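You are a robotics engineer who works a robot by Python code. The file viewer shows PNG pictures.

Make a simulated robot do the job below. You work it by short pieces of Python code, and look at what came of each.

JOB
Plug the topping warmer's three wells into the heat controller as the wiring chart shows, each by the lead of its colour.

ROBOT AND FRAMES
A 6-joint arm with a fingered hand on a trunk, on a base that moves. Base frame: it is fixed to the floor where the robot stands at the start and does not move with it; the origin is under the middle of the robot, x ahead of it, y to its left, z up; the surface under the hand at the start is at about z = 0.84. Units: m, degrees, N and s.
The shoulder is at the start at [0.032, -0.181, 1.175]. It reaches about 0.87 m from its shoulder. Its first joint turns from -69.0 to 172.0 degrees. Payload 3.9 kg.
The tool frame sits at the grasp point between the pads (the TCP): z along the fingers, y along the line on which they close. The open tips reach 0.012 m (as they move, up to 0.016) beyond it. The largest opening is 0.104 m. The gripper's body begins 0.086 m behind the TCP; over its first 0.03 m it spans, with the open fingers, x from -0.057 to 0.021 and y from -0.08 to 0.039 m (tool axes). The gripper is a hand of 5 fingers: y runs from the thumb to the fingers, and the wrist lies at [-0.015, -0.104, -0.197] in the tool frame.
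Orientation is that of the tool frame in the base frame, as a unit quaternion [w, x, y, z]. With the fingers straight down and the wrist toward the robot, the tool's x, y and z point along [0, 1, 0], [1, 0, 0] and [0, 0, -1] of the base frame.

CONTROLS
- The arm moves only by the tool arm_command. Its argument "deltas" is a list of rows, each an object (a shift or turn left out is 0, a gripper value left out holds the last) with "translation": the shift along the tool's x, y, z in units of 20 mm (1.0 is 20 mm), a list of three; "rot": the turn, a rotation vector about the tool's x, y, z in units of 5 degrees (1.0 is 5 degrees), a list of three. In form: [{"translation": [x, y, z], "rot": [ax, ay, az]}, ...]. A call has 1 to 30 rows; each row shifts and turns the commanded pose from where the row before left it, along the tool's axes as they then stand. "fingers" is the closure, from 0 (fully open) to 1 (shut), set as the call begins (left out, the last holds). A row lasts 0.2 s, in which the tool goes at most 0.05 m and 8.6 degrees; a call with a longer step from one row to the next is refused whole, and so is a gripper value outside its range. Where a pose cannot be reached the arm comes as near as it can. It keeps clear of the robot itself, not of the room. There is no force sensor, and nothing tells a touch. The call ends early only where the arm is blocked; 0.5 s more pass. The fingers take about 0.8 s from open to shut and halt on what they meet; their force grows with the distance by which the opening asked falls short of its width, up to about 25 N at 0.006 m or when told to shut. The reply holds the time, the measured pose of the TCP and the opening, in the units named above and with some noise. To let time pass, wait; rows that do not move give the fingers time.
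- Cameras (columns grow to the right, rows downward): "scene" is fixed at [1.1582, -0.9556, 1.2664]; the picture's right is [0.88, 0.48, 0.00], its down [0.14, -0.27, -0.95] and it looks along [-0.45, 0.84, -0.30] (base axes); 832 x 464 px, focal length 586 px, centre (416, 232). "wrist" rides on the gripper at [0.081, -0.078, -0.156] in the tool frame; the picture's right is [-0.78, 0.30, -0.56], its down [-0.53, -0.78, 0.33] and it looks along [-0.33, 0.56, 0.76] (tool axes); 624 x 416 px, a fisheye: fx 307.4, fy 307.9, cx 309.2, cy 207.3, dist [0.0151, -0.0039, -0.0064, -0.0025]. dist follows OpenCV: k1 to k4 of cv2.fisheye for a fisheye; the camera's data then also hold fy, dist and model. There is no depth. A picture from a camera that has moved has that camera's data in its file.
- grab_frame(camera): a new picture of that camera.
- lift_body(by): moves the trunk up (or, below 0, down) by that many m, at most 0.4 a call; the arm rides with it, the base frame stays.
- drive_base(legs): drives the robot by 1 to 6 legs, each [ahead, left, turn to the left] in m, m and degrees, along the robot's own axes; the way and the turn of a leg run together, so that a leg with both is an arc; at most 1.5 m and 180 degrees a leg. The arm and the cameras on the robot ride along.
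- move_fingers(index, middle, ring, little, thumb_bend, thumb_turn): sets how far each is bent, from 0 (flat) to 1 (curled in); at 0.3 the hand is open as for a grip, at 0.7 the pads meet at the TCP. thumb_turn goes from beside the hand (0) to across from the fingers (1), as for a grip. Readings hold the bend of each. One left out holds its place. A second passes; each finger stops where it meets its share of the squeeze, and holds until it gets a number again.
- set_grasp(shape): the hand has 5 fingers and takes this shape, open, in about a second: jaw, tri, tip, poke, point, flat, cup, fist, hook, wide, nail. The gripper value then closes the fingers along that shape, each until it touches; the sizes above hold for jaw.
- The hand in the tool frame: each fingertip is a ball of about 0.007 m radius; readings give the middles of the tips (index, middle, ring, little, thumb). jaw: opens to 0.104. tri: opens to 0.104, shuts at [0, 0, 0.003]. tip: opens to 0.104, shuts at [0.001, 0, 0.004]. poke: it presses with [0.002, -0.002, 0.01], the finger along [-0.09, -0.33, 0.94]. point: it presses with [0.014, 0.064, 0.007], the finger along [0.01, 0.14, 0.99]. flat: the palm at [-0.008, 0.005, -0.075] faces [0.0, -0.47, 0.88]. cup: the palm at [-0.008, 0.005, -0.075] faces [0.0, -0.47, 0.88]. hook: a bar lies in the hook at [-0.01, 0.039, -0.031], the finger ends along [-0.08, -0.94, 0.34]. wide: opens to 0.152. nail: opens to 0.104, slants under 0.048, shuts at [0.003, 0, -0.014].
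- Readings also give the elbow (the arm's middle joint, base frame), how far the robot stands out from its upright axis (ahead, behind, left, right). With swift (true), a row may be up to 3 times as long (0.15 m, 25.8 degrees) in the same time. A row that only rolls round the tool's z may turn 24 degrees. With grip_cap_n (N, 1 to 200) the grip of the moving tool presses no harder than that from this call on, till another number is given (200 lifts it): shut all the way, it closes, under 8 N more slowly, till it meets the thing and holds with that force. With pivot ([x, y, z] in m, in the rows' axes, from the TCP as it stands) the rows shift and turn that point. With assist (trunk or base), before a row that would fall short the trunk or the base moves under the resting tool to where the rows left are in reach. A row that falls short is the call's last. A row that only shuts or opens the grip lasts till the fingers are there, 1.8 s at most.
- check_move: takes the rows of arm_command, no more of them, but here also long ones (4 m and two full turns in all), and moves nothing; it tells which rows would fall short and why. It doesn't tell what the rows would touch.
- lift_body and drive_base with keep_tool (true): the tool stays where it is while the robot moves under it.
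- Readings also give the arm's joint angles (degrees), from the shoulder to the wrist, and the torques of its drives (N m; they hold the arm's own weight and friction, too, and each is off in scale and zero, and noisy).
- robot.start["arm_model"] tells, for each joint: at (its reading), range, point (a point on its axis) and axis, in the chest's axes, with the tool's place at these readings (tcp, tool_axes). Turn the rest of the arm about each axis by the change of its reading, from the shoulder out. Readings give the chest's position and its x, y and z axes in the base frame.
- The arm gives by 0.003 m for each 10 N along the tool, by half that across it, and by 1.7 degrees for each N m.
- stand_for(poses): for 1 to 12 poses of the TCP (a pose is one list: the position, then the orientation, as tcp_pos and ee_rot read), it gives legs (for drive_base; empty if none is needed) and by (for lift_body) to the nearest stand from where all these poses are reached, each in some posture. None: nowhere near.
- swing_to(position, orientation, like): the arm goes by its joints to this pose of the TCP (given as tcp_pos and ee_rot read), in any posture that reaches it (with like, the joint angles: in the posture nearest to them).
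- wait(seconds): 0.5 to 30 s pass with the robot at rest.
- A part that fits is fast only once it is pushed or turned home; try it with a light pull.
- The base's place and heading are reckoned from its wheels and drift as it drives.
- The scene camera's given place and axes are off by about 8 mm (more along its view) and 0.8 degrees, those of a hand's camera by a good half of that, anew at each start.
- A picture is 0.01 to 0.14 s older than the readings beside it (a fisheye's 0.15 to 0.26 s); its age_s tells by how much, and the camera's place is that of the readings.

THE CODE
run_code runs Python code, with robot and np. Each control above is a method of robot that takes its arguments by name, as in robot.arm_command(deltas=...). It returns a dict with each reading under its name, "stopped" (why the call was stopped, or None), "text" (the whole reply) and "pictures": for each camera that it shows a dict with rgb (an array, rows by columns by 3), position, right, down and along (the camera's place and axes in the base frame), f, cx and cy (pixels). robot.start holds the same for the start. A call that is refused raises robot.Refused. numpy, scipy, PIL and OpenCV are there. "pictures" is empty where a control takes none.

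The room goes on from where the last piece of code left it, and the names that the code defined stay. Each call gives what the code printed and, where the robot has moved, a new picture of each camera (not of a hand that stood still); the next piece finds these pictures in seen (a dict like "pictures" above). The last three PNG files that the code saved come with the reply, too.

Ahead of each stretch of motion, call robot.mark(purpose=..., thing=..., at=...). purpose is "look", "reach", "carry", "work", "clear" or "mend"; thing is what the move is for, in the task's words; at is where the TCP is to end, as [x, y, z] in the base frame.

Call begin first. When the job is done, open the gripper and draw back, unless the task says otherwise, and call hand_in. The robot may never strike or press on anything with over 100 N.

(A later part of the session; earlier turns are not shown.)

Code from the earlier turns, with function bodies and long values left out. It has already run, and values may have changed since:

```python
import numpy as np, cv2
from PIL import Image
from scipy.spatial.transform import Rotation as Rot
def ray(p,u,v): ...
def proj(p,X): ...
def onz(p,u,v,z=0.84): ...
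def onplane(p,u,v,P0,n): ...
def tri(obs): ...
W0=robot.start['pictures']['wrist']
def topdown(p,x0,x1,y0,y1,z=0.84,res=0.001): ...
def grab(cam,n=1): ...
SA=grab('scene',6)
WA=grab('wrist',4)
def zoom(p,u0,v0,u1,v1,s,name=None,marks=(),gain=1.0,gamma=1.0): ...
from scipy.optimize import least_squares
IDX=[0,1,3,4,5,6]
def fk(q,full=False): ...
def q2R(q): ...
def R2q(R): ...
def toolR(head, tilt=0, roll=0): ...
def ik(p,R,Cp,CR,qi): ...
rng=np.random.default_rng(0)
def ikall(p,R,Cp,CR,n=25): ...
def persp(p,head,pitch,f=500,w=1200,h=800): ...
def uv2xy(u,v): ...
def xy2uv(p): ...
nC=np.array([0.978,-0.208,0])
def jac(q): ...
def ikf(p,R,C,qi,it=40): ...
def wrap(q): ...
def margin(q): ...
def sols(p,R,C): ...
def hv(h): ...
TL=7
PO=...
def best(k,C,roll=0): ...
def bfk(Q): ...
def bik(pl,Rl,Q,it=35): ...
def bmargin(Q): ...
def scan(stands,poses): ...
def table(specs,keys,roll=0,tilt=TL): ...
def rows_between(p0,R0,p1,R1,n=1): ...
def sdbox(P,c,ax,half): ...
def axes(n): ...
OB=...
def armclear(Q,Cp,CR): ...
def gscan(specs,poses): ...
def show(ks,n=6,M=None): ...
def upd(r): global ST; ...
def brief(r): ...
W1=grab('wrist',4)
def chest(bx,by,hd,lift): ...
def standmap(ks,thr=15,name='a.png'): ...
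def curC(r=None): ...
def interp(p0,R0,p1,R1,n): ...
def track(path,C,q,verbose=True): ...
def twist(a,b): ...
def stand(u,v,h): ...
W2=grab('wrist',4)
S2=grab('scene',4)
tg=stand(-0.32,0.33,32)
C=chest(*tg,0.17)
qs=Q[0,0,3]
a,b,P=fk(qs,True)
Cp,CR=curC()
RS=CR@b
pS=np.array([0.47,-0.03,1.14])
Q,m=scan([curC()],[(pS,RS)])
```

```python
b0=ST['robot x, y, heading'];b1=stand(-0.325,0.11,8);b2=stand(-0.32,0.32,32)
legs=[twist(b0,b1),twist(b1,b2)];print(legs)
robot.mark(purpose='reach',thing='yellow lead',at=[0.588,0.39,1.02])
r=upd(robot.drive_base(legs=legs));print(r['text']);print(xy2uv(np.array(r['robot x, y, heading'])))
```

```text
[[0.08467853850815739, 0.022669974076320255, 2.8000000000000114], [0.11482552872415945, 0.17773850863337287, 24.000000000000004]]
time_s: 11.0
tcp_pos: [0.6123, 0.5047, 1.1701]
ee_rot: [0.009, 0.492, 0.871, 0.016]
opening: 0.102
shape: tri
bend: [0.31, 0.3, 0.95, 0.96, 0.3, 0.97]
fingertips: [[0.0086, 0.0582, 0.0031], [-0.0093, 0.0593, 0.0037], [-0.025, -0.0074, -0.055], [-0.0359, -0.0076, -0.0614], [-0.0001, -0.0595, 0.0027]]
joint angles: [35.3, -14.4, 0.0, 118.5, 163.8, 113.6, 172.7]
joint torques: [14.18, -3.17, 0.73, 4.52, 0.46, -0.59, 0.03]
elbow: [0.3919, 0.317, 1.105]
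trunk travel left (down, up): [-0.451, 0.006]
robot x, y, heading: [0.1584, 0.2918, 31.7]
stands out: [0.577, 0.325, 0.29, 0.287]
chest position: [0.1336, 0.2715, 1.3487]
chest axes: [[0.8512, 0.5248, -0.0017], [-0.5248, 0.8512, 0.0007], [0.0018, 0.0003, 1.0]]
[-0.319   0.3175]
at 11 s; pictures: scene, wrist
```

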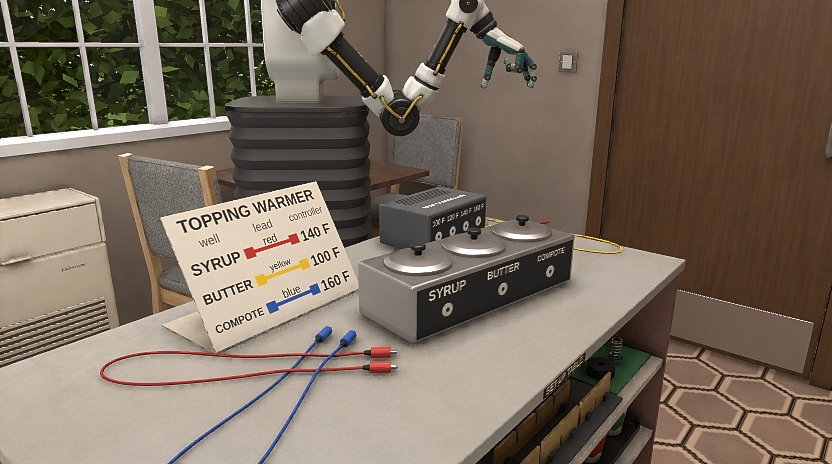

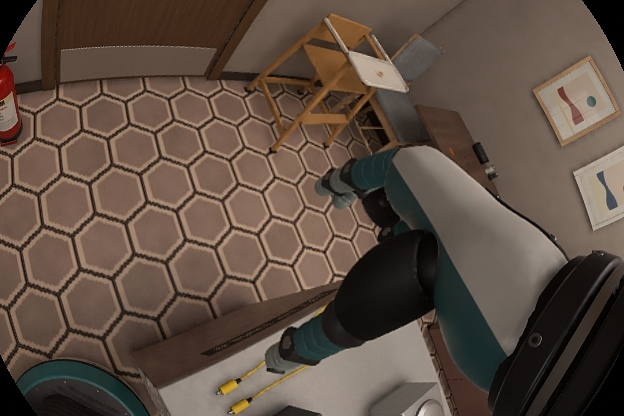

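```python
W3=grab('wrist',4);S3=grab('scene',4);ST3=ST
HP=np.array([[0.008,0.06,0.003],[0,-0.06,0.003],[-0.05,0.02,-0.03],[0.02,0.04,-0.06],[-0.05,0.03,-0.08],[0.081,-0.078,-0.156],[0.1,-0.1,-0.17],[0,-0.06,-0.1],[-0.015,-0.104,-0.197]])
def jpath(qa,qb,C,n=12,verbose=True):
    Q=np.linspace(qa,qb,n+1);p,R,_,P=bfk(Q);p=p@C[1].T+C[0];R=C[1]@R
    d=p[-1]-p[0];s=np.clip((p-p[0])@d/(d@d),0,1);dev=np.linalg.norm(p-p[0]-s[:,None]*d,axis=1)
    H=np.einsum('nij,kj->nki',R,HP)+p[:,None]
    hc=np.min([sdbox(H,*o).min(1) for o in OB.values()],0);ac=armclear(Q,np.tile(C[0],(n+1,1)),np.tile(C[1],(n+1,1,1)))
    if verbose:
        for i in range(n+1): print(p[i].round(3),'dev %.3f hand %.3f arm %.3f'%(dev[i],hc[i],ac[i]))
    return p,R,dev.max(),hc.min(),ac.min()
C=curC();qa=np.radians(ST['joint angles'])
Y1=np.array([0.590,0.386,0.847]);pB=Y1+[0,0,0.125];RB=toolR(173,TL)
Q,m=scan([C],[(pB,RB)]);qb=Q[0,0,3];print(np.degrees(qb),m)
res=[]
for i in range(1500):
    qm=np.radians([rng.uniform(0,40),rng.uniform(-5,30),0,rng.uniform(60,110),rng.uniform(-30,70),rng.uniform(20,50),rng.uniform(110,165)])
    a=jpath(qa,qm,C,10,False);b=jpath(qm,qb,C,10,False)
    L=np.linalg.norm(np.diff(a[0],axis=0),axis=1).sum()+np.linalg.norm(np.diff(b[0],axis=0),axis=1).sum()
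    sink=max(min(a[0][0,2],a[0][-1,2])-a[0][:,2].min(),min(b[0][0,2],b[0][-1,2])-b[0][:,2].min())
    if max(a[2],b[2])<0.15 and min(a[3],b[3])>0.05 and min(a[4],b[4])>0.06 and sink<0.02: res.append((L,qm))
res.sort(key=lambda x:x[0]);print(len(res));qm=res[0][1];print(res[0][0],np.degrees(qm))
a=jpath(qa,qm,C,8);b=jpath(qm,qb,C,8)
```

```text
[  12.5501   22.3078    0.       98.3123 -125.8699   87.9211  139.4299] [[[12.0363 12.0363 12.0363 27.0789 27.0789 27.0789]]]
0
Traceback (most recent call last):
  File "code21", line 22, in <module>
    res.sort(key=lambda x:x[0]);print(len(res));qm=res[0][1];print(res[0][0],np.degrees(qm))
                                                   ~~~^^^
IndexError: list index out of range
at 11 s; pictures: none, as the robot has not moved
```

```python
from scipy.optimize import minimize
def cost(x,ret=False):
    qm=np.zeros(7);qm[IDX]=np.radians(x)
    a=jpath(qa,qm,C,10,False);b=jpath(qm,qb,C,10,False)
    L=np.linalg.norm(np.diff(a[0],axis=0),axis=1).sum()+np.linalg.norm(np.diff(b[0],axis=0),axis=1).sum()
    sink=max(min(a[0][0,2],a[0][-1,2])-a[0][:,2].min(),min(b[0][0,2],b[0][-1,2])-b[0][:,2].min())
    c=L+20*max(0,max(a[2],b[2])-0.15)+20*max(0,0.04-min(a[3],b[3]))+20*max(0,0.05-min(a[4],b[4]))+20*max(0,sink-0.02)+0.1*max(0,10-bmargin(qm[None])[0])
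    if ret: return qm,L,a[2:],b[2:],sink
    return c
outs=[]
for x0 in([20,10,85,20,20,150],[30,10,85,-20,-10,150],[30,10,85,60,10,130],[10,20,95,0,-30,100]):
    s=minimize(cost,x0,method='Powell',options={'maxfev':700});outs.append((s.fun,s.x));print(s.fun,s.x.round(),cost(s.x,True)[1:])
outs.sort(key=lambda x:x[0]);qm=cost(outs[0][1],True)[0]
a=jpath(qa,qm,C,8);b=jpath(qm,qb,C,8)
```

```text
1.4127375150775732 [ 45.   1.  83.  20. -10. 143.] (np.float64(1.3468521255564425), (np.float64(0.15268253838645365), np.float64(0.2731860683818245), np.float64(0.14443523286806625)), (np.float64(0.15268253838645374), np.float64(0.03938826891039722), np.float64(0.0855569074665454)), np.float64(0.0))
1.4111144023507818 [ 38.  16.  85. -20. -10. 150.] (np.float64(1.398879780558726), (np.float64(0.14998544574590547), np.float64(0.2556653998809472), np.float64(0.12063308107636111)), (np.float64(0.14999993167476602), np.float64(0.03938826891039722), np.float64(0.08780069566979976)), np.float64(4.969008535993247e-05))
1.3733831844918083 [ 62. -10.  60.  54.  16. 111.] (np.float64(1.3611485626997526), (np.float64(0.14900261574265777), np.float64(0.27968598457547095), np.float64(0.1594860339846036)), (np.float64(0.14999999999999936), np.float64(0.03938826891039722), np.float64(0.085997749078354)), np.float64(0.0))
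1.322235528155945 [43. -4. 87. 63. -3. 96.] (np.float64(1.3100009063638893), (np.float64(0.14970013356795328), np.float64(0.2764149417521778), np.float64(0.14720223058475626)), (np.float64(0.14999999999998262), np.float64(0.03938826891039722), np.float64(0.08531059992305284)), np.float64(0.0))
[0.612 0.505 1.173] dev 0.000 hand 0.280 arm 0.159
[0.694 0.477 1.182] dev 0.061 hand 0.276 arm 0.156
[0.761 0.437 1.21 ] dev 0.109 hand 0.285 arm 0.153
[0.808 0.398 1.255] dev 0.140 hand 0.325 arm 0.151
[0.834 0.374 1.312] dev 0.150 hand 0.307 arm 0.149
[0.843 0.374 1.37 ] dev 0.138 hand 0.291 arm 0.148
[0.842 0.4   1.414] dev 0.106 hand 0.306 arm 0.147
[0.837 0.449 1.434] dev 0.059 hand 0.345 arm 0.147
[0.837 0.506 1.42 ] dev 0.000 hand 0.349 arm 0.148
[0.837 0.506 1.42 ] dev 0.000 hand 0.349 arm 0.148
[0.839 0.435 1.418] dev 0.070 hand 0.321 arm 0.131
[0.801 0.391 1.431] dev 0.116 hand 0.309 arm 0.117
[0.738 0.391 1.435] dev 0.140 hand 0.306 arm 0.106
[0.67  0.426 1.405] dev 0.150 hand 0.306 arm 0.097
[0.616 0.47  1.328] dev 0.149 hand 0.301 arm 0.090
[0.587 0.491 1.212] dev 0.131 hand 0.270 arm 0.086
[0.581 0.465 1.083] dev 0.083 hand 0.153 arm 0.086
[0.59  0.386 0.972] dev 0.000 hand 0.039 arm 0.093
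at 11 s; pictures: none, as the robot has not moved
```

```python
pB=Y1+[0,0,0.135];Q,m=scan([C],[(pB,RB)]);qb=Q[0,0,3]
qm,*rest=cost([46,-4,80,55,14,105],True);print(rest)
a,b=fk(qm);pm=C[1]@a+C[0];Rm=C[1]@b
robot.mark(purpose='reach',thing='yellow lead',at=pB.tolist())
try:
    r=upd(robot.swing_to(position=pm.tolist(),orientation=R2q(Rm),like=np.degrees(qm).tolist()));brief(r)
    r=upd(robot.swing_to(position=pB.tolist(),orientation=R2q(RB),like=np.degrees(qb).tolist()));print(r['text'])
except robot.Refused as e: print('refused',e)
print(pB,R2q(RB))
```

```text
[np.float64(1.2884701863027255), (np.float64(0.13804007970021126), np.float64(0.2700680254415), np.float64(0.15238039813568657)), (np.float64(0.17710244943015185), np.float64(0.04910943557720689), np.float64(0.08574259819442656)), np.float64(0.0)]
refused it found no way there; nothing moved
[0.59  0.386 0.982] [np.float64(-0.06093467170257374), np.float64(0.060934671702573766), np.float64(0.9962730758206609), np.float64(0.003726924179338984)]
at 11 s; pictures: scene, wrist
```

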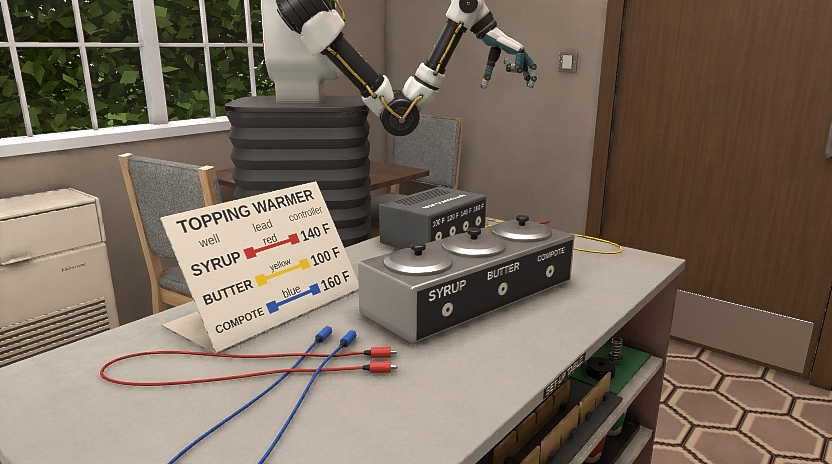

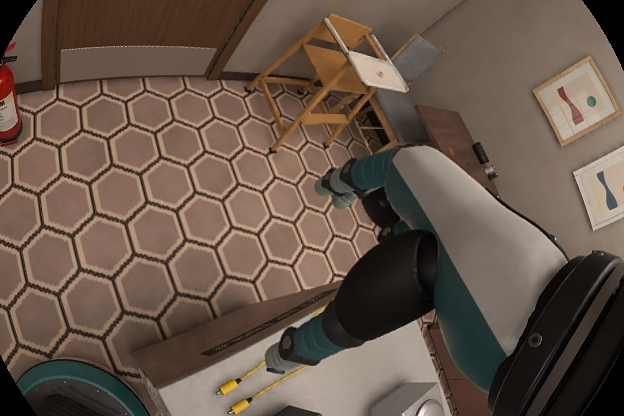

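```python
CMD=[np.array(ST['tcp_pos']),q2R(ST['ee_rot'])]
def rows_of(path,start=None):
    p,R=start or CMD;out=[]
    for p1,R1 in path:
        out.append({'translation':(R.T@(p1-p)/0.02).tolist(),'rot':(np.degrees(Rot.from_matrix(R.T@R1).as_rotvec())/5).tolist()});p,R=p1,R1
    return out
def resample(dense,start,vmax=0.045,wmax=8.0,ease=True,end_ease=True):
    # dense: list of (p,R); returns rows' poses with smooth start and stop
    P=[start[0]]+[d[0] for d in dense];Rs=Rot.from_matrix([start[1]]+[d[1] for d in dense]);P=np.array(P)
    dl=np.linalg.norm(np.diff(P,axis=0),axis=1)/vmax;dr=np.degrees((Rs[:-1].inv()*Rs[1:]).magnitude())/wmax
    s=np.r_[0,np.cumsum(np.maximum(np.maximum(dl,dr),1e-6))];L=s[-1]
    n=1
    while True:
        w=np.ones(n)
        for i in range(n):
            if ease: w[i]=min(w[i],(i+1)*0.4)
            if end_ease: w[i]=min(w[i],(n-i)*0.3)
        if w.sum()>=L:break
        n+=1
    t=np.minimum(np.cumsum(w)/w.sum()*L,L)
    from scipy.spatial.transform import Slerp
    Ro=Slerp(s,Rs)(t).as_matrix()
    return [(np.array([np.interp(x,s,P[:,k]) for k in range(3)]),R) for x,R in zip(t,Ro)]
def bez(pts,n=60):
    from math import comb
    pts=np.array(pts);k=len(pts)-1;t=np.linspace(0,1,n+1)[1:,None]
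    return sum(comb(k,i)*t**i*(1-t)**(k-i)*pts[i] for i in range(k+1))
c1=np.radians([35,-5,0,85,140,5,150]);c2=np.radians([30,15,0,85,-110,5,135])
Qd=bez([qa,c1,c2,qb],80);p,R,_,_=bfk(Qd);p=p@C[1].T+C[0];R=C[1]@R
a,b=fk(qa);off=CMD[0]-(C[1]@a+C[0]);p=p+off*np.linspace(1,0,len(p))[:,None]
path=resample(list(zip(p,R)),CMD,wmax=8.4);print(len(path),off)
qs=track(path[:],C,qa,False)
H=np.einsum('nij,kj->nki',R,HP)+p[:,None];print('hand',np.min([sdbox(H,*o).min(1) for o in OB.values()],0)[::8].round(3))
print(np.degrees(qs[::4][:,IDX]).round());print(np.array([x[0] for x in path[::4]]))
rows=rows_of(path);print(robot.check_move(deltas=rows[:30])['text'])
print(robot.check_move(deltas=rows_of(path[1::2]+[path[-1]])[:30])['text'])
```

```text
49 [ 0.0008  0.0002 -0.0025]
hand [0.279 0.274 0.298 0.224 0.231 0.277 0.295 0.3   0.267 0.14 ]
[[  35.  -14.  117.  163.  109.  172.]
 [  35.  -11.  108.  147.   79.  165.]
 [  34.   -7.  102.  124.   59.  160.]
 [  34.   -4.   97.   99.   47.  156.]
 [  33.   -1.   94.   72.   38.  152.]
 [  32.    2.   92.   45.   32.  149.]
 [  31.    5.   91.   18.   29.  146.]
 [  29.    8.   90.  -10.   29.  144.]
 [  27.   11.   90.  -39.   32.  142.]
 [  25.   14.   91.  -67.   39.  140.]
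 [  22.   17.   93.  -94.   50.  139.]
 [  17.   21.   96. -117.   70.  140.]
 [  13.   23.   99. -125.   89.  141.]]
[[0.6287 0.5066 1.1702]
 [0.7633 0.4734 1.1815]
 [0.8372 0.3988 1.2176]
 [0.8597 0.3373 1.2719]
 [0.8505 0.3059 1.3297]
 [0.8242 0.3051 1.3785]
 [0.7892 0.3307 1.4094]
 [0.7514 0.3768 1.4144]
 [0.716  0.4349 1.3835]
 [0.6887 0.4878 1.3073]
 [0.6703 0.5059 1.1869]
 [0.6418 0.4575 1.0502]
 [0.59   0.386  0.982 ]]
every row is in reach
fingertips at the last pose, as now bent (base frame): [[0.791, 0.383, 1.441], [0.797, 0.397, 1.432], [0.756, 0.375, 1.355], [0.759, 0.38, 1.344], [0.685, 0.396, 1.391]]
every row is in reach
fingertips at the last pose, as now bent (base frame): [[0.589, 0.444, 0.981], [0.605, 0.443, 0.978], [0.62, 0.375, 1.035], [0.632, 0.372, 1.04], [0.582, 0.326, 0.982]]
at 11 s; pictures: scene, wrist
```

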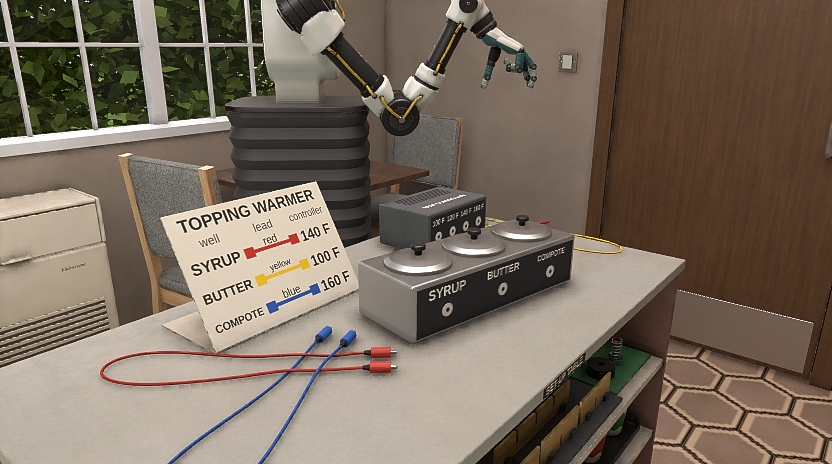

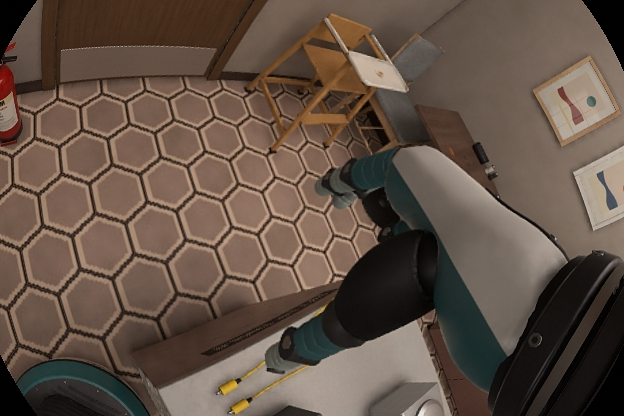

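```python
def run(path,fingers=None,verbose=True,**kw):
    global CMD
    n=len(path);k=int(np.ceil(n/30));sz=int(np.ceil(n/k))
    for i in range(0,n,sz):
        seg=path[i:i+sz];args=dict(deltas=rows_of(seg),**kw)
        if fingers is not None: args['fingers']=fingers
        r=upd(robot.arm_command(**args));CMD=[np.array(seg[-1][0]),seg[-1][1]]
        pm=np.array(r['tcp_pos']);Rm=q2R(r['ee_rot'])
        if verbose:
            print('t',r['time_s'],'stop',r['stopped'],'tcp',pm,'err mm',((pm-CMD[0])*1000).round(1),'rot err',np.degrees(Rot.from_matrix(Rm@CMD[1].T).as_rotvec()).round(2),'open',r['opening'])
            print('   joints',r['joint angles'],'tq',r['joint torques'])
        if r['stopped'] or 'short' in r['text']:
            print(r['text']);CMD=[pm,Rm];return r
    return r
robot.mark(purpose='reach',thing='yellow lead',at=pB.tolist())
r=run(path,fingers=0.68);print(r['text'])
```

```text
t 17.1 stop None tcp [0.7867 0.3295 1.4111] err mm [-2.5 -1.2  1.7] rot err [-0.32  0.02 -0.02] open 0.0333
   joints [30.3, 4.2, 0.0, 92.3, 17.9, 28.0, 145.6] tq [15.23, 1.43, 0.58, 7.01, -0.77, 0.46, 0.04]
t 22.9 stop None tcp [0.5895 0.3851 0.9827] err mm [-0.5 -0.9  0.7] rot err [ 0.02  0.01 -0.24] open 0.0331
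   joints [13.5, 22.3, 0.0, 100.1, -126.2, 89.8, 141.5] tq [11.18, 3.54, 0.34, 5.45, 1.19, -0.46, 0.0]
time_s: 22.9
tcp_pos: [0.5895, 0.3851, 0.9827]
ee_rot: [-0.061, 0.063, 0.996, 0.004]
opening: 0.0331
shape: tri
bend: [0.57, 0.57, 0.95, 0.97, 0.57, 1.0]
fingertips: [[0.0086, 0.0247, 0.004], [-0.0091, 0.0236, 0.0042], [-0.025, -0.0071, -0.056], [-0.0363, -0.0076, -0.0619], [-0.0004, -0.0237, 0.0027]]
joint angles: [13.5, 22.3, 0.0, 100.1, -126.2, 89.8, 141.5]
joint torques: [11.18, 3.54, 0.34, 5.45, 1.19, -0.46, 0.0]
elbow: [0.4142, 0.0828, 1.0579]
joints allow a turn about the tool's z of: [30.0, -50.0]
trunk travel left (down, up): [-0.451, 0.006]
robot x, y, heading: [0.1584, 0.2916, 31.7]
stands out: [0.491, 0.325, 0.29, 0.372]
chest position: [0.1326, 0.2682, 1.3473]
chest axes: [[0.8513, 0.5248, -0.0008], [-0.5248, 0.8512, 0.0026], [0.0021, -0.0018, 1.0]]
at 23 s; pictures: scene, wrist
```

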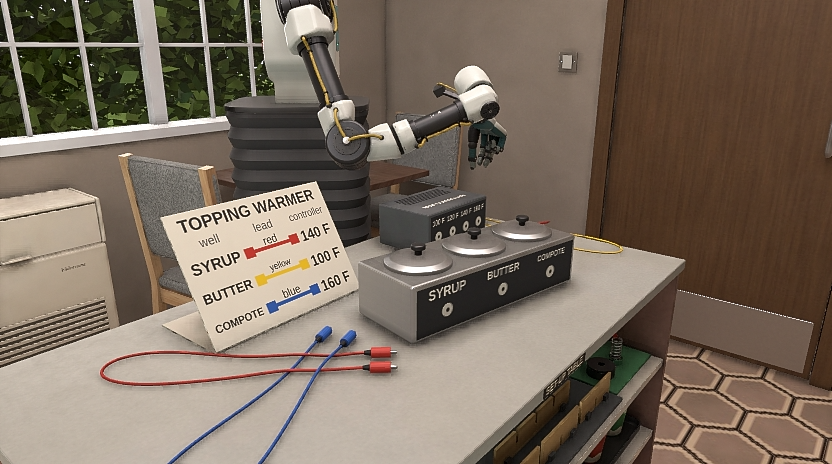

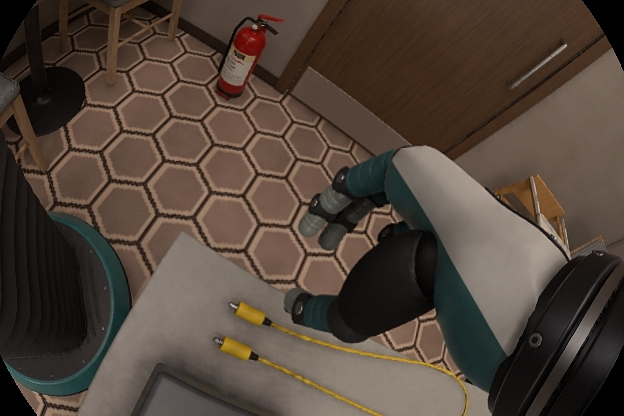

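```python
def snap(n=4):
    w=grab('wrist',n);s=grab('scene',n);w['st']=ST;s['st']=ST;return w,s
W4,S4=snap()
def tips(st=None):
    st=st or ST;return np.array(st['fingertips'])@q2R(st['ee_rot']).T+np.array(st['tcp_pos'])
zoom(W4,200,200,360,380,7,'a.png',marks=proj(W4,tips()))
zoom(S4,430,60,540,200,7,'b.png',marks=proj(S4,tips()))
t1=topdown(W4,0.52,0.68,0.30,0.44,0.847,0.00025);t2=topdown(W3,0.52,0.68,0.30,0.44,0.847,0.00025);t3=topdown(W2,0.52,0.68,0.30,0.44,0.847,0.00025)
Image.fromarray(np.hstack([t1,t2,t3])).save('td.png')
Rm=q2R(ST['ee_rot']);print(Rm.T@(W4['position']-ST['tcp_pos']),Rm.T@W4['right'],Rm.T@W4['down'],Rm.T@W4['along'])
```

```text
[ 0.0825 -0.0754 -0.1568] [-0.7746  0.2991 -0.5572] [-0.5374 -0.7759  0.3306] [-0.3334  0.5555  0.7618]
at 23 s; pictures: a.png, b.png, td.png
```

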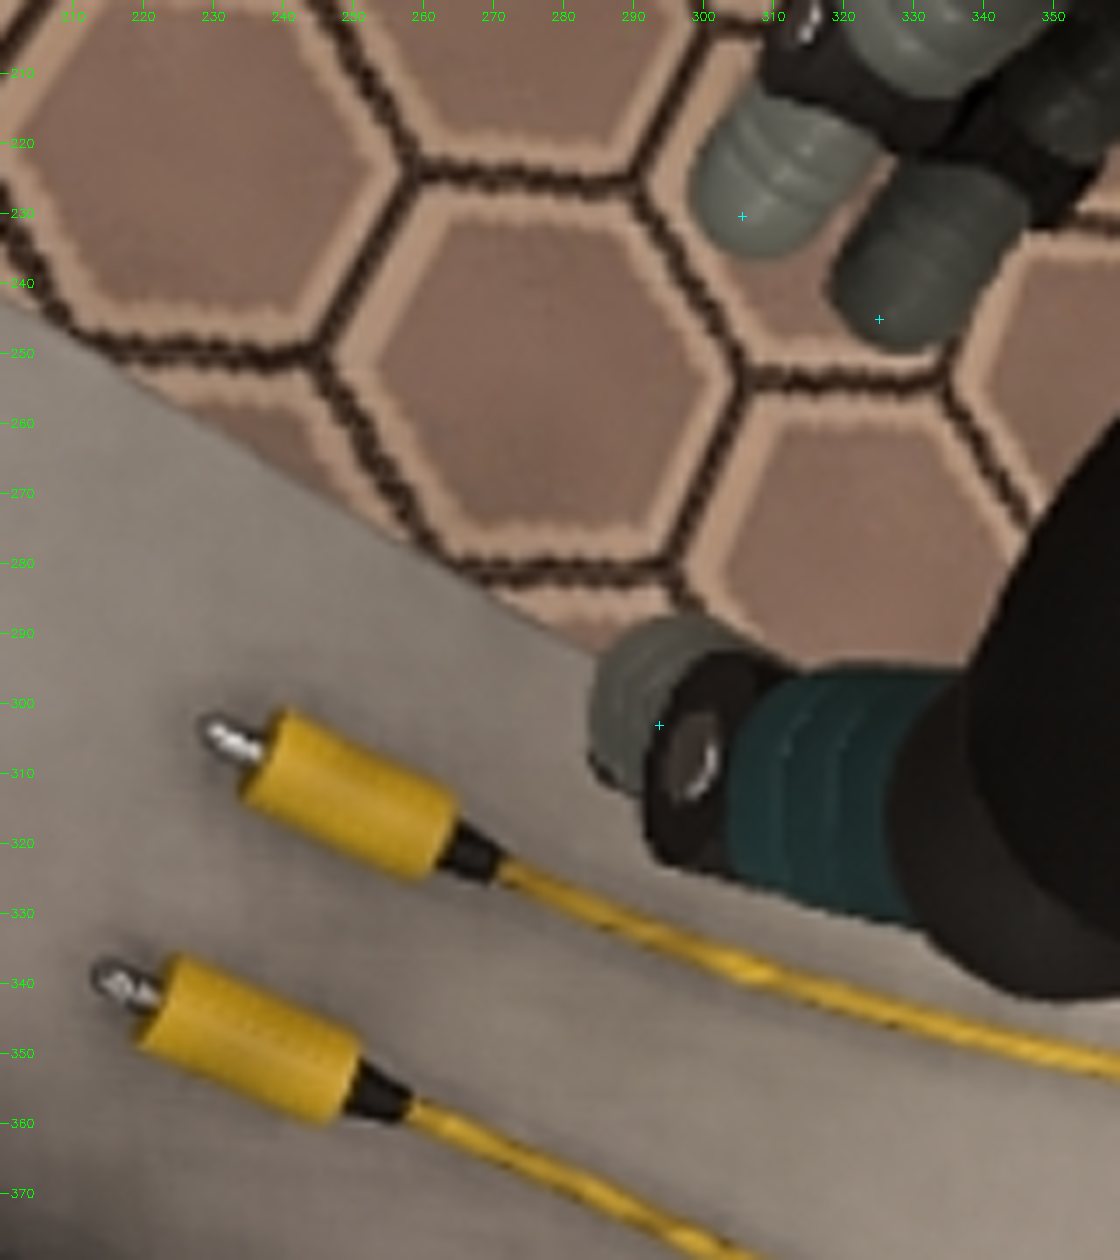

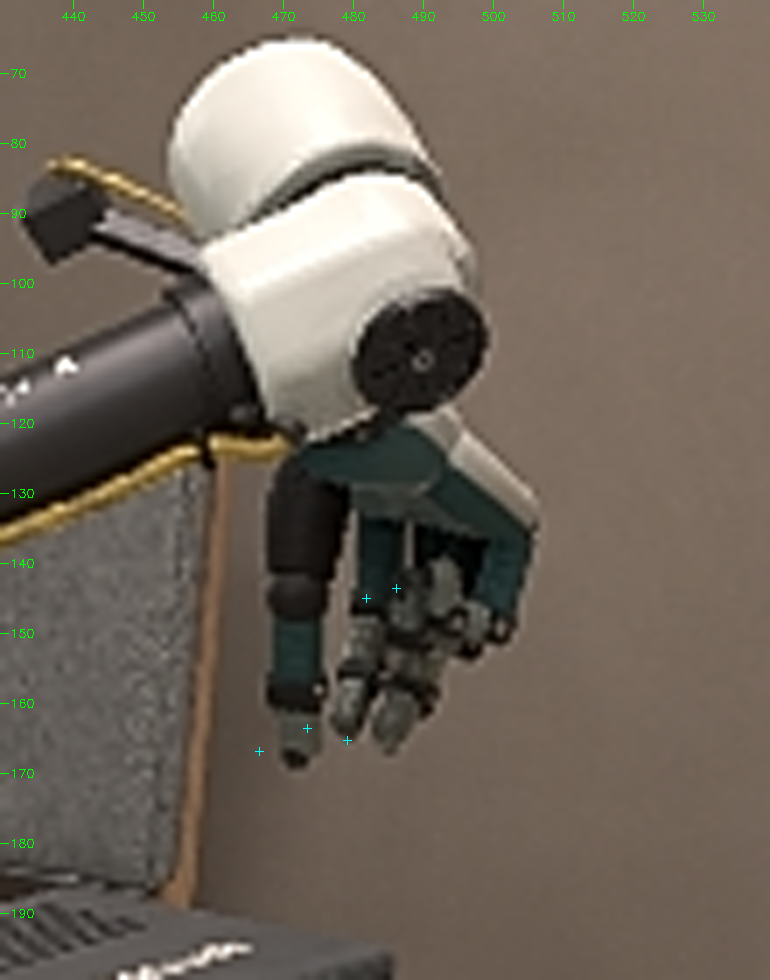

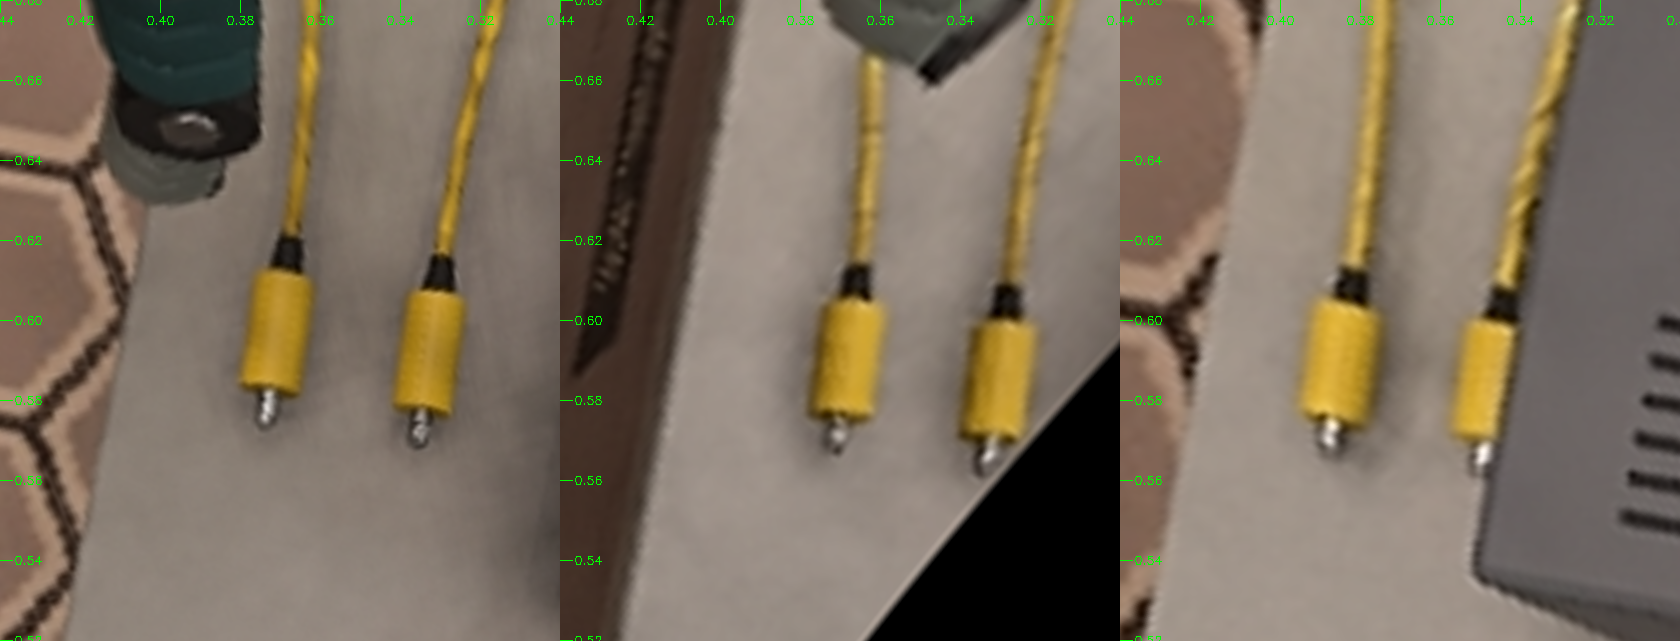

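```python
for i in range(5):
    p=robot.grab_frame(camera='wrist')['pictures']['wrist'];print(p['position'],p['right'],p['along'],p['age_s'])
def rel(p,st):
    Rm=q2R(st['ee_rot']);print(Rm.T@(p['position']-st['tcp_pos']),Rm.T@p['right'],Rm.T@p['down'],Rm.T@p['along'])
rel(W0,robot.start);rel(WA,robot.start);rel(W3,ST3);rel(ST['pictures']['wrist'],ST);rel(W4,ST)
a,b=fk(np.radians(ST['joint angles']));C=curC();print('fk',C[1]@a+C[0],ST['tcp_pos'],CMD[0])
print(robot.check_move(deltas=[{'translation':[0,0,0]}])['text']);print(tips())
```

```text
[0.5178 0.3182 1.1484] [0.8678 0.1911 0.4586] [ 0.3061  0.5213 -0.7966] 0.195
[0.5178 0.3182 1.1484] [0.8678 0.1911 0.4586] [ 0.3061  0.5213 -0.7966] 0.195
[0.5178 0.3182 1.1484] [0.8678 0.1911 0.4586] [ 0.3061  0.5213 -0.7966] 0.195
[0.5178 0.3182 1.1484] [0.8678 0.1911 0.4586] [ 0.3061  0.5213 -0.7966] 0.195
[0.5178 0.3182 1.1484] [0.8678 0.1911 0.4586] [ 0.3061  0.5213 -0.7966] 0.195
[ 0.0839 -0.0786 -0.1552] [-0.7764  0.2946 -0.5571] [-0.5345 -0.7764  0.3342] [-0.3341  0.5572  0.7602]
[ 0.0839 -0.0786 -0.1552] [-0.7764  0.2946 -0.5571] [-0.5345 -0.7764  0.3342] [-0.3341  0.5572  0.7602]
[ 0.083  -0.0777 -0.1529] [-0.7745  0.2972 -0.5586] [-0.5363 -0.7766  0.3303] [-0.3356  0.5553  0.7609]
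Traceback (most recent call last):
  File "code27", line 6, in <module>
    rel(W0,robot.start);rel(WA,robot.start);rel(W3,ST3);rel(ST['pictures']['wrist'],ST);rel(W4,ST)
                                                            ~~~~~~~~~~~~~~^^^^^^^^^
KeyError: 'wrist'
at 23 s; pictures: none, as the robot has not moved
```

```python
rel(W4,ST);rel(W4,{'ee_rot':R2q(CMD[1]),'tcp_pos':CMD[0]})
a,b=fk(np.radians(ST['joint angles']));C=curC();print('fk',C[1]@a+C[0],ST['tcp_pos'],CMD[0])
print(robot.check_move(deltas=[{'translation':[0,0,0]}])['text']);print(tips())
def fkrel(p,st):
    a,b=fk(np.radians(st['joint angles']));C=curC(st);rel(p,{'ee_rot':R2q(C[1]@b),'tcp_pos':C[1]@a+C[0]})
fkrel(W0,robot.start);fkrel(W3,ST3);fkrel(W4,ST)
print(ST['pictures'].keys(), seen.keys())
```

```text
[ 0.0825 -0.0754 -0.1568] [-0.7746  0.2991 -0.5572] [-0.5374 -0.7759  0.3306] [-0.3334  0.5555  0.7618]
[ 0.0832 -0.0761 -0.1574] [-0.7759  0.2954 -0.5573] [-0.5341 -0.7778  0.3313] [-0.3356  0.5547  0.7614]
fk [0.5869 0.3853 0.9839] [0.5895, 0.3851, 0.9827] [0.59  0.386 0.982]
every row is in reach
fingertips at the last pose, as now bent (base frame): [[0.583, 0.41, 0.981], [0.601, 0.408, 0.978], [0.62, 0.375, 1.036], [0.631, 0.372, 1.041], [0.586, 0.362, 0.981]]
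[[0.5837 0.4107 0.9798]
 [0.6009 0.4074 0.9774]
 [0.62   0.3741 1.0352]
 [0.6318 0.3721 1.0397]
 [0.5866 0.3616 0.98  ]]
[ 0.0818 -0.0768 -0.1532] [-0.7768  0.2966 -0.5555] [-0.5345 -0.777   0.3326] [-0.333   0.5552  0.7621]
[ 0.0823 -0.0767 -0.1508] [-0.7763  0.2976 -0.5559] [-0.5349 -0.7775  0.3306] [-0.3337  0.5538  0.7628]
[ 0.0794 -0.0756 -0.1559] [-0.7757  0.2974 -0.5566] [-0.5366 -0.775   0.3338] [-0.332   0.5576  0.7608]
dict_keys([]) dict_keys(['scene', 'wrist'])
at 23 s; pictures: scene, wrist
```

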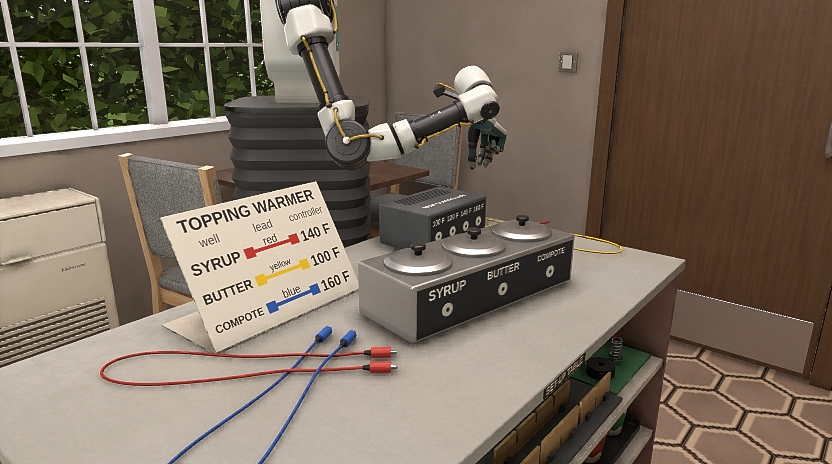

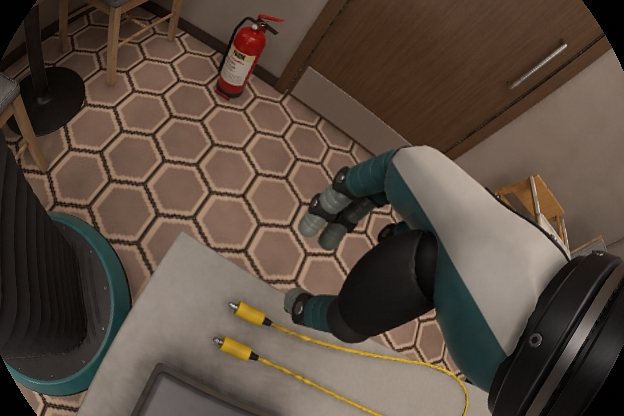

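```python
M0p=np.array([0.081,-0.078,-0.156]);M0R=np.array([[-0.7760,0.2967,-0.5567],[-0.5352,-0.7768,0.3320],[-0.3339,0.5556,0.7614]]).T
U,_,Vt=np.linalg.svd(M0R);M0R=U@Vt
def camR(p):
    R=np.stack([p['right'],p['down'],p['along']],1);U,_,Vt=np.linalg.svd(R);return U@Vt
def handpose(p):
    R=camR(p)@M0R.T;return p['position']-R@M0p,R
def mk(p,pos,R):
    q=dict(p);q['position']=pos;q['right'],q['down'],q['along']=R.T;return q
def corr(p,m,b=None):
    # m: mount correction (rotvec in cam axes, shift in tool axes); b: base offset (x,y,yaw)
    hp,hR=handpose(p);pos=hp+hR@(M0p+m[3:6]);R=hR@M0R@Rot.from_rotvec(m[:3]).as_matrix()
    if b is not None:
        Rz=Rot.from_euler('z',b[2]).as_matrix();c=np.array([0.7,0,0]);pos=Rz@(pos-c)+c+[b[0],b[1],0];R=Rz@R
    return mk(p,pos,R)
def toolcam(m): return mk(W0,M0p+m[3:6],M0R@Rot.from_rotvec(m[:3]).as_matrix())
def rays(p,uv):
    uv=np.asarray(uv,float);xd=(uv[...,0]-p['cx'])/p['f'];yd=(uv[...,1]-p['cy'])/p.get('fy',p['f'])
    if p.get('model')=='fisheye':
        td=np.hypot(xd,yd);k=p['dist'];t=td.copy()
        for i in range(6): t=t-(t*(1+k[0]*t**2+k[1]*t**4+k[2]*t**6+k[3]*t**8)-td)/(1+3*k[0]*t**2+5*k[1]*t**4+7*k[2]*t**6+9*k[3]*t**8)
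        s=np.sin(t)/np.maximum(td,1e-9);d=(xd*s)[...,None]*p['right']+(yd*s)[...,None]*p['down']+np.cos(t)[...,None]*p['along']
    else: d=xd[...,None]*p['right']+yd[...,None]*p['down']+p['along']
    return d/np.linalg.norm(d,axis=-1,keepdims=True)
def bz(p,uv,z):
    d=rays(p,uv);return p['position']+d*((z-p['position'][2])/d[...,2:3])
def gray(p): return cv2.cvtColor(p['rgb'],cv2.COLOR_RGB2GRAY).astype(np.float32)
HM=np.zeros((416,624),np.uint8);cv2.fillPoly(HM,[np.array([[255,380],[262,340],[280,280],[290,210],[315,165],[400,135],[460,150],[624,250],[624,416],[470,416],[430,335],[340,360],[290,385]])],1)
uu,vv=np.meshgrid(np.arange(624),np.arange(416));HM[np.hypot(uu-309,vv-207)>335]=1
def patch(p,G,c,z,res,n,ax=None):
    g=(np.arange(2*n+1)-n)*res;X,Y=np.meshgrid(g,g)
    P=np.stack([c[0]+X,c[1]+Y,np.full_like(X,z)],-1) if ax is None else c+X[...,None]*ax[0]+Y[...,None]*ax[1]
    uv=proj(p,P).astype(np.float32);h,w=G.shape
    if uv[...,0].min()<2 or uv[...,1].min()<2 or uv[...,0].max()>w-3 or uv[...,1].max()>h-3: return None
    if p.get('model')=='fisheye' and HM[uv[...,1].astype(int),uv[...,0].astype(int)].mean()>0.02: return None
    if p.get('model')!='fisheye' and ((P-p['position'])@p['along']).min()<0: return None
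    return cv2.remap(G,uv[...,0],uv[...,1],cv2.INTER_CUBIC)
def match(pa,pb,cs,z,res,n,s,thr=0.85,sig=6):
    Ga,Gb=gray(pa),gray(pb);out=[]
    hp=lambda x:cv2.GaussianBlur(x,(0,0),0.8)-cv2.GaussianBlur(x,(0,0),sig)
    for c in cs:
        A=patch(pa,Ga,c,z,res,n);B=patch(pb,Gb,c,z,res,n+s)
        if A is None or B is None: continue
        A=hp(A);B=hp(B);gy,gx=np.gradient(A);ev=np.linalg.eigvalsh([[(gx*gx).sum(),(gx*gy).sum()],[(gx*gy).sum(),(gy*gy).sum()]])
        if ev[0]<0.2*ev[1]: continue
        r=cv2.matchTemplate(B,A,cv2.TM_CCOEFF_NORMED);i,j=np.unravel_index(r.argmax(),r.shape)
        if r[i,j]<thr or min(i,j)==0 or max(i,j)==2*s: continue
        di=0.5*(r[i-1,j]-r[i+1,j])/(r[i-1,j]-2*r[i,j]+r[i+1,j]);dj=0.5*(r[i,j-1]-r[i,j+1])/(r[i,j-1]-2*r[i,j]+r[i,j+1])
        d=np.array([j+dj-s,i+di-s,0])*res;P=np.array([c[0],c[1],z]);out.append(np.r_[proj(pa,P),proj(pb,P+d),d[:2],c[:2]])
    return np.array(out)
def grid(x0,x1,y0,y1,st): return [np.array([x,y]) for x in np.arange(x0,x1,st) for y in np.arange(y0,y1,st)]
VW={'W0':(WA,0),'W1':(W1,0),'W2':(W2,1),'W3':(W3,2),'W4':(W4,2)}
MT=[]
fl=grid(-0.2,2.2,-0.3,1.7,0.12)
ct=[uv2xy(u,v)[:2] for u in np.arange(0.05,0.16,0.02) for v in np.arange(0.21,0.40,0.02)]
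import itertools
for a,b in itertools.combinations(VW,2):
    for nm,cs,z,res,n,s in(('floor',fl,0,0.004,22,12),('ctop',ct,0.93,0.0007,16,14)):
        mm=match(VW[a][0],VW[b][0],cs,z,res,n,s)
        if len(mm)>=3: MT.append((a,b,nm,mm));print(a,b,nm,len(mm),np.median(mm[:,4:6],0),mm[:,4:6].std(0))
a=zoom(W4,290,205,345,260,12);b=zoom(W4,275,275,330,330,12);c=zoom(W3,305,165,360,220,12);d=zoom(W3,250,330,305,385,12)
Image.fromarray(np.vstack([np.hstack([a,b]),np.hstack([c,d])])).save('a.png')
```

```text
W0 W1 floor 8 [0.0034 0.0014] [0.0066 0.0065]
W0 W1 ctop 12 [-0.0072 -0.0022] [0.0003 0.001 ]
W0 W2 floor 6 [-0.0046 -0.0011] [0.0001 0.0005]
W0 W2 ctop 12 [-0.0086 -0.0055] [0.0004 0.0012]
W1 W2 floor 26 [-0.0008 -0.002 ] [0.0034 0.0139]
W1 W2 ctop 12 [-0.0013 -0.0033] [0.0001 0.0003]
W1 W3 floor 15 [ 0.0025 -0.0329] [0.0014 0.0016]
W2 W3 floor 38 [ 0.0041 -0.031 ] [0.0024 0.0033]
W3 W4 floor 35 [ 0.0047 -0.0122] [0.0028 0.0033]
at 23 s; pictures: a.png
```

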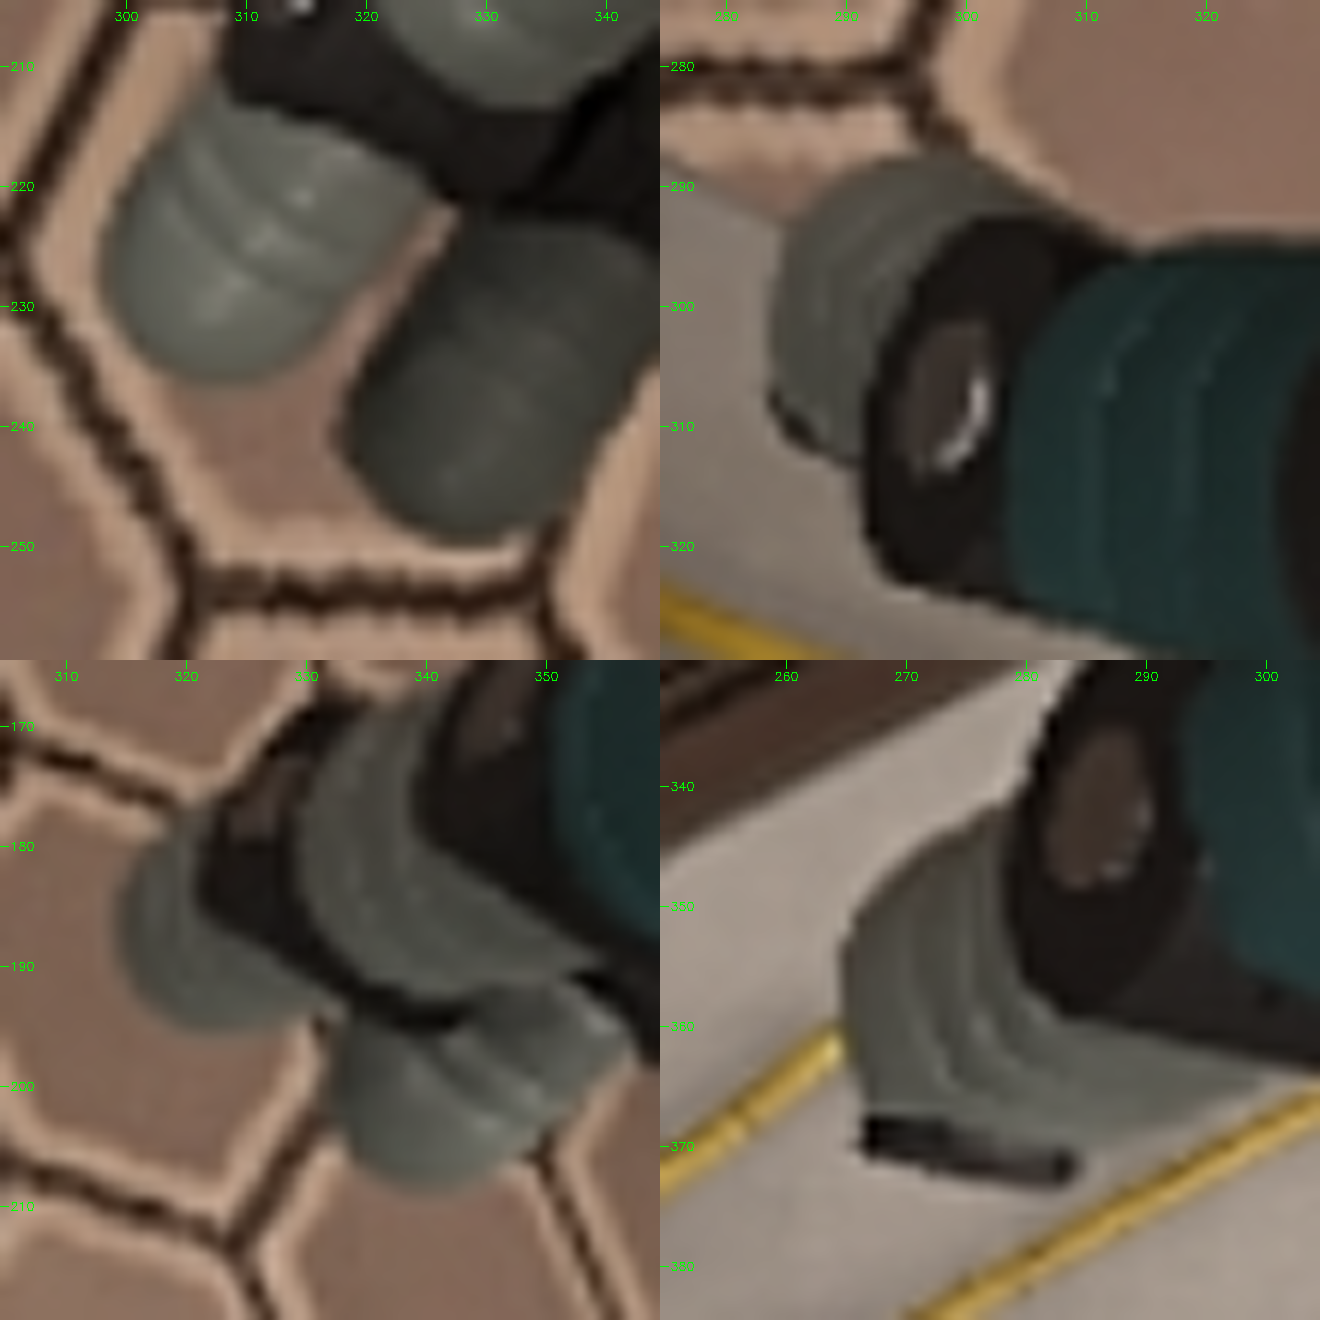

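```python
TIPOBS=[([0.0086,0.0247,0.004],(308,226.5),0.7),([-0.0091,0.0236,0.0042],(328.2,239.7),0.7),([-0.0004,-0.0237,0.0027],(296.3,300.7),1.5),
([0.0086,0.0582,0.0031],(323.3,186.4),0.7),([-0.0093,0.0593,0.0037],(340.3,200),0.7),([-0.0001,-0.059,0.0027],(277.5,357),2)]
for X,uv,s in TIPOBS: print(np.array(uv)-proj(toolcam(np.zeros(6)),X))
def plugfit(p,c,z,res=0.0002):
    # yellow/red/blue body in the rectified picture: centre, heading
    g=(np.arange(301)-150)*res;X,Y=np.meshgrid(g,g);P=np.stack([c[0]+X,c[1]+Y,np.full_like(X,z)],-1)
    uv=proj(p,P).astype(np.float32);im=cv2.remap(p['rgb'],uv[...,0],uv[...,1],cv2.INTER_CUBIC).astype(np.float32)
    sat=im.max(2)-im.min(2);sat=cv2.GaussianBlur(sat,(0,0),1.5)
    bg=np.median(sat);pk=np.percentile(sat,96)
    m=(sat>bg+0.42*(pk-bg)).astype(np.uint8);m=cv2.morphologyEx(m,cv2.MORPH_OPEN,cv2.getStructuringElement(cv2.MORPH_ELLIPSE,(39,39)))
    n,lab,stt,cen=cv2.connectedComponentsWithStats(m);k=1+np.argmin(np.linalg.norm(cen[1:]-150,axis=1))
    ys,xs=np.where(lab==k);Q=np.c_[g[xs],g[ys]];mu=Q.mean(0);w,v=np.linalg.eigh(np.cov(Q.T))
    L=np.ptp((Q-mu)@v[:,1]);Wd=np.ptp((Q-mu)@v[:,0])
    return np.array([c[0]+mu[0],c[1]+mu[1],z]),np.degrees(np.arctan2(v[1,1],v[0,1]))%180,L,Wd
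PTS={}
for nm,views in {'y1':{'W2':(0.59,0.385),'W3':(0.59,0.368),'W4':(0.597,0.371)},'y2':{'W3':(0.585,0.33),'W4':(0.592,0.333)}}.items():
    PTS[nm]=dict(z=('table',0.0072),obs=[])
    for v,c in views.items():
        f=plugfit(VW[v][0],c,0.847);print(nm,v,f);PTS[nm]['obs'].append((v,proj(VW[v][0],f[0]),0.5))
def BA(verbose=True):
    global MOUNT,BOFF,HZ,CV,PX
    names=list(VW);ns=max(s for _,s in VW.values())+1;pn=list(PTS)
    x0=np.r_[np.zeros(6),np.zeros(3*ns),0.84,0.93,np.zeros(6*len(names)),np.zeros(3*len(pn))]
    o1=6;o2=o1+3*ns;o3=o2+2;o4=o3+6*len(names)
    def cams(x):
        out={}
        for i,n in enumerate(names):
            p,s=VW[n];d=x[o3+6*i:o3+6*i+6]
            if p.get('model')=='fisheye':
                q=corr(p,x[:6],x[o1+3*s:o1+3*s+3]);hp=q['position']-camR(q)@M0R.T@M0p
                Rn=Rot.from_rotvec(d[:3]).as_matrix();out[n]=mk(q,hp+Rn@(q['position']-hp)+d[3:],Rn@camR(q))
            else: out[n]=mk(p,p['position']+d[3:],Rot.from_rotvec(d[:3]).as_matrix()@camR(p))
        return out
    cv=cams(x0)
    for j,k in enumerate(pn):
        ob=PTS[k]['obs']
        x0[o4+3*j:o4+3*j+3]=onz(cv[ob[0][0]],*ob[0][1],{'table':0.84,'ctop':0.93,'floor':0}[PTS[k]['z'][0]]+PTS[k]['z'][1]) if PTS[k].get('z') else tri([(cv[v],*uv) for v,uv,s in ob])[0]
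    def res(x,parts=False):
        cv=cams(x);hz={'floor':0,'table':x[o2],'ctop':x[o2+1]};R={}
        R['prior']=np.r_[x[:3]/np.radians(0.4),x[3:6]/0.003,x[o1:o1+3]/1e-5,(x[o1+3:o2].reshape(-1,3)/[0.05,0.05,0.05]).ravel(),(x[o2]-0.84)/0.005,(x[o2+1]-0.93)/0.01]
        R['view']=np.concatenate([x[o3+6*i:o3+6*i+6]/(np.r_[[np.radians(0.12)]*3,[0.0008]*3] if VW[n][0].get('model')=='fisheye' else np.r_[[np.radians(0.6)]*3,[0.008]*3]) for i,n in enumerate(names)])
        tc=toolcam(x[:6]);R['tips']=np.concatenate([(proj(tc,X)-uv)/s for X,uv,s in TIPOBS])
        for a,b,nm,mm in MT: R[a+b+nm]=((proj(cv[b],bz(cv[a],mm[:,:2],hz[nm]))-mm[:,2:4])/0.5).ravel()
        for j,k in enumerate(pn):
            X=x[o4+3*j:o4+3*j+3];r=[(proj(cv[v],X)-uv)/s for v,uv,s in PTS[k]['obs']]
            if PTS[k].get('z'): r.append([(X[2]-hz[PTS[k]['z'][0]]-PTS[k]['z'][1])/0.0005])
            R[k]=np.concatenate(r)
        return R if parts else np.concatenate(list(R.values()))
    s=least_squares(res,x0,loss='soft_l1',f_scale=2,x_scale=0.001,max_nfev=40);x=s.x
    MOUNT=x[:6];BOFF=x[o1:o2].reshape(-1,3);HZ=x[o2:o2+2];CV=cams(x);PX={k:x[o4+3*j:o4+3*j+3] for j,k in enumerate(pn)}
    cov=np.linalg.inv(s.jac.T@s.jac);sd=np.sqrt(np.diag(cov))
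    if verbose:
        print('mount deg',np.degrees(x[:3]),'mm',x[3:6]*1000,'sd',np.degrees(sd[:3]),sd[3:6]*1000);print('base',BOFF*[1000,1000,57.3]);print('heights',HZ,sd[o2:o2+2])
        for i,n in enumerate(names): print(n,np.degrees(x[o3+6*i:o3+6*i+3]).round(2),(x[o3+6*i+3:o3+6*i+6]*1000).round(1))
        print({k:round(float(np.median(np.abs(v))),2) for k,v in res(x,True).items()});print(PX)
BA()
```

```text
[2.4692 0.8735]
[ 3.0485 -0.6651]
[2.3125 2.6288]
[ 2.9739 -1.1241]
[ 1.6776 -0.1741]
[3.7184 3.8404]
y1 W2 (array([0.5897, 0.3853, 0.847 ]), np.float64(173.54467967705253), np.float64(0.030443683907875992), np.float64(0.01801052454653397))
y1 W3 (array([0.5907, 0.3676, 0.847 ]), np.float64(172.5787168829349), np.float64(0.029852028708297975), np.float64(0.01546344432982288))
y1 W4 (array([0.5975, 0.3707, 0.847 ]), np.float64(172.5832508932347), np.float64(0.02999075489498324), np.float64(0.015456622540861116))
y2 W3 (array([0.5852, 0.33  , 0.847 ]), np.float64(170.95136854345375), np.float64(0.03010868096843819), np.float64(0.015875421761785188))
y2 W4 (array([0.5925, 0.3327, 0.847 ]), np.float64(171.86591495367284), np.float64(0.03026454371507642), np.float64(0.014849881341976758))
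mount deg [0.3604 0.625  0.0268] mm [0.7086 0.1757 6.0929] sd [0.1763 0.157  0.2235] [0.8844 0.9095 1.1221]
base [[-0.     -0.     -0.    ]
 [ 0.9982  0.6343 -0.018 ]
 [ 1.0372  8.1527  0.454 ]]
heights [0.8423 0.9345] [0.0018 0.002 ]
W0 [-0.01 -0.04  0.03] [-0.1  0.1 -0.5]
W1 [ 0.    0.   -0.03] [ 0.1 -0.1  0.6]
W2 [-0.04  0.01 -0.  ] [ 0.   0.  -0.1]
W3 [0.07 0.01 0.14] [ 0.5  0.4 -0.1]
W4 [-0.01 -0.06 -0.11] [-0.5 -0.4 -0.2]
{'prior': 0.07, 'view': 0.19, 'tips': 0.53, 'W0W1floor': 0.84, 'W0W1ctop': 0.19, 'W0W2floor': 0.4, 'W0W2ctop': 0.19, 'W1W2floor': 0.18, 'W1W2ctop': 0.13, 'W1W3floor': 0.13, 'W2W3floor': 0.15, 'W3W4floor': 0.14, 'y1': 0.16, 'y2': 0.32}
{'y1': array([0.594 , 0.3793, 0.8495]), 'y2': array([0.5891, 0.3423, 0.8496])}
at 23 s; pictures: none, as the robot has not moved
```

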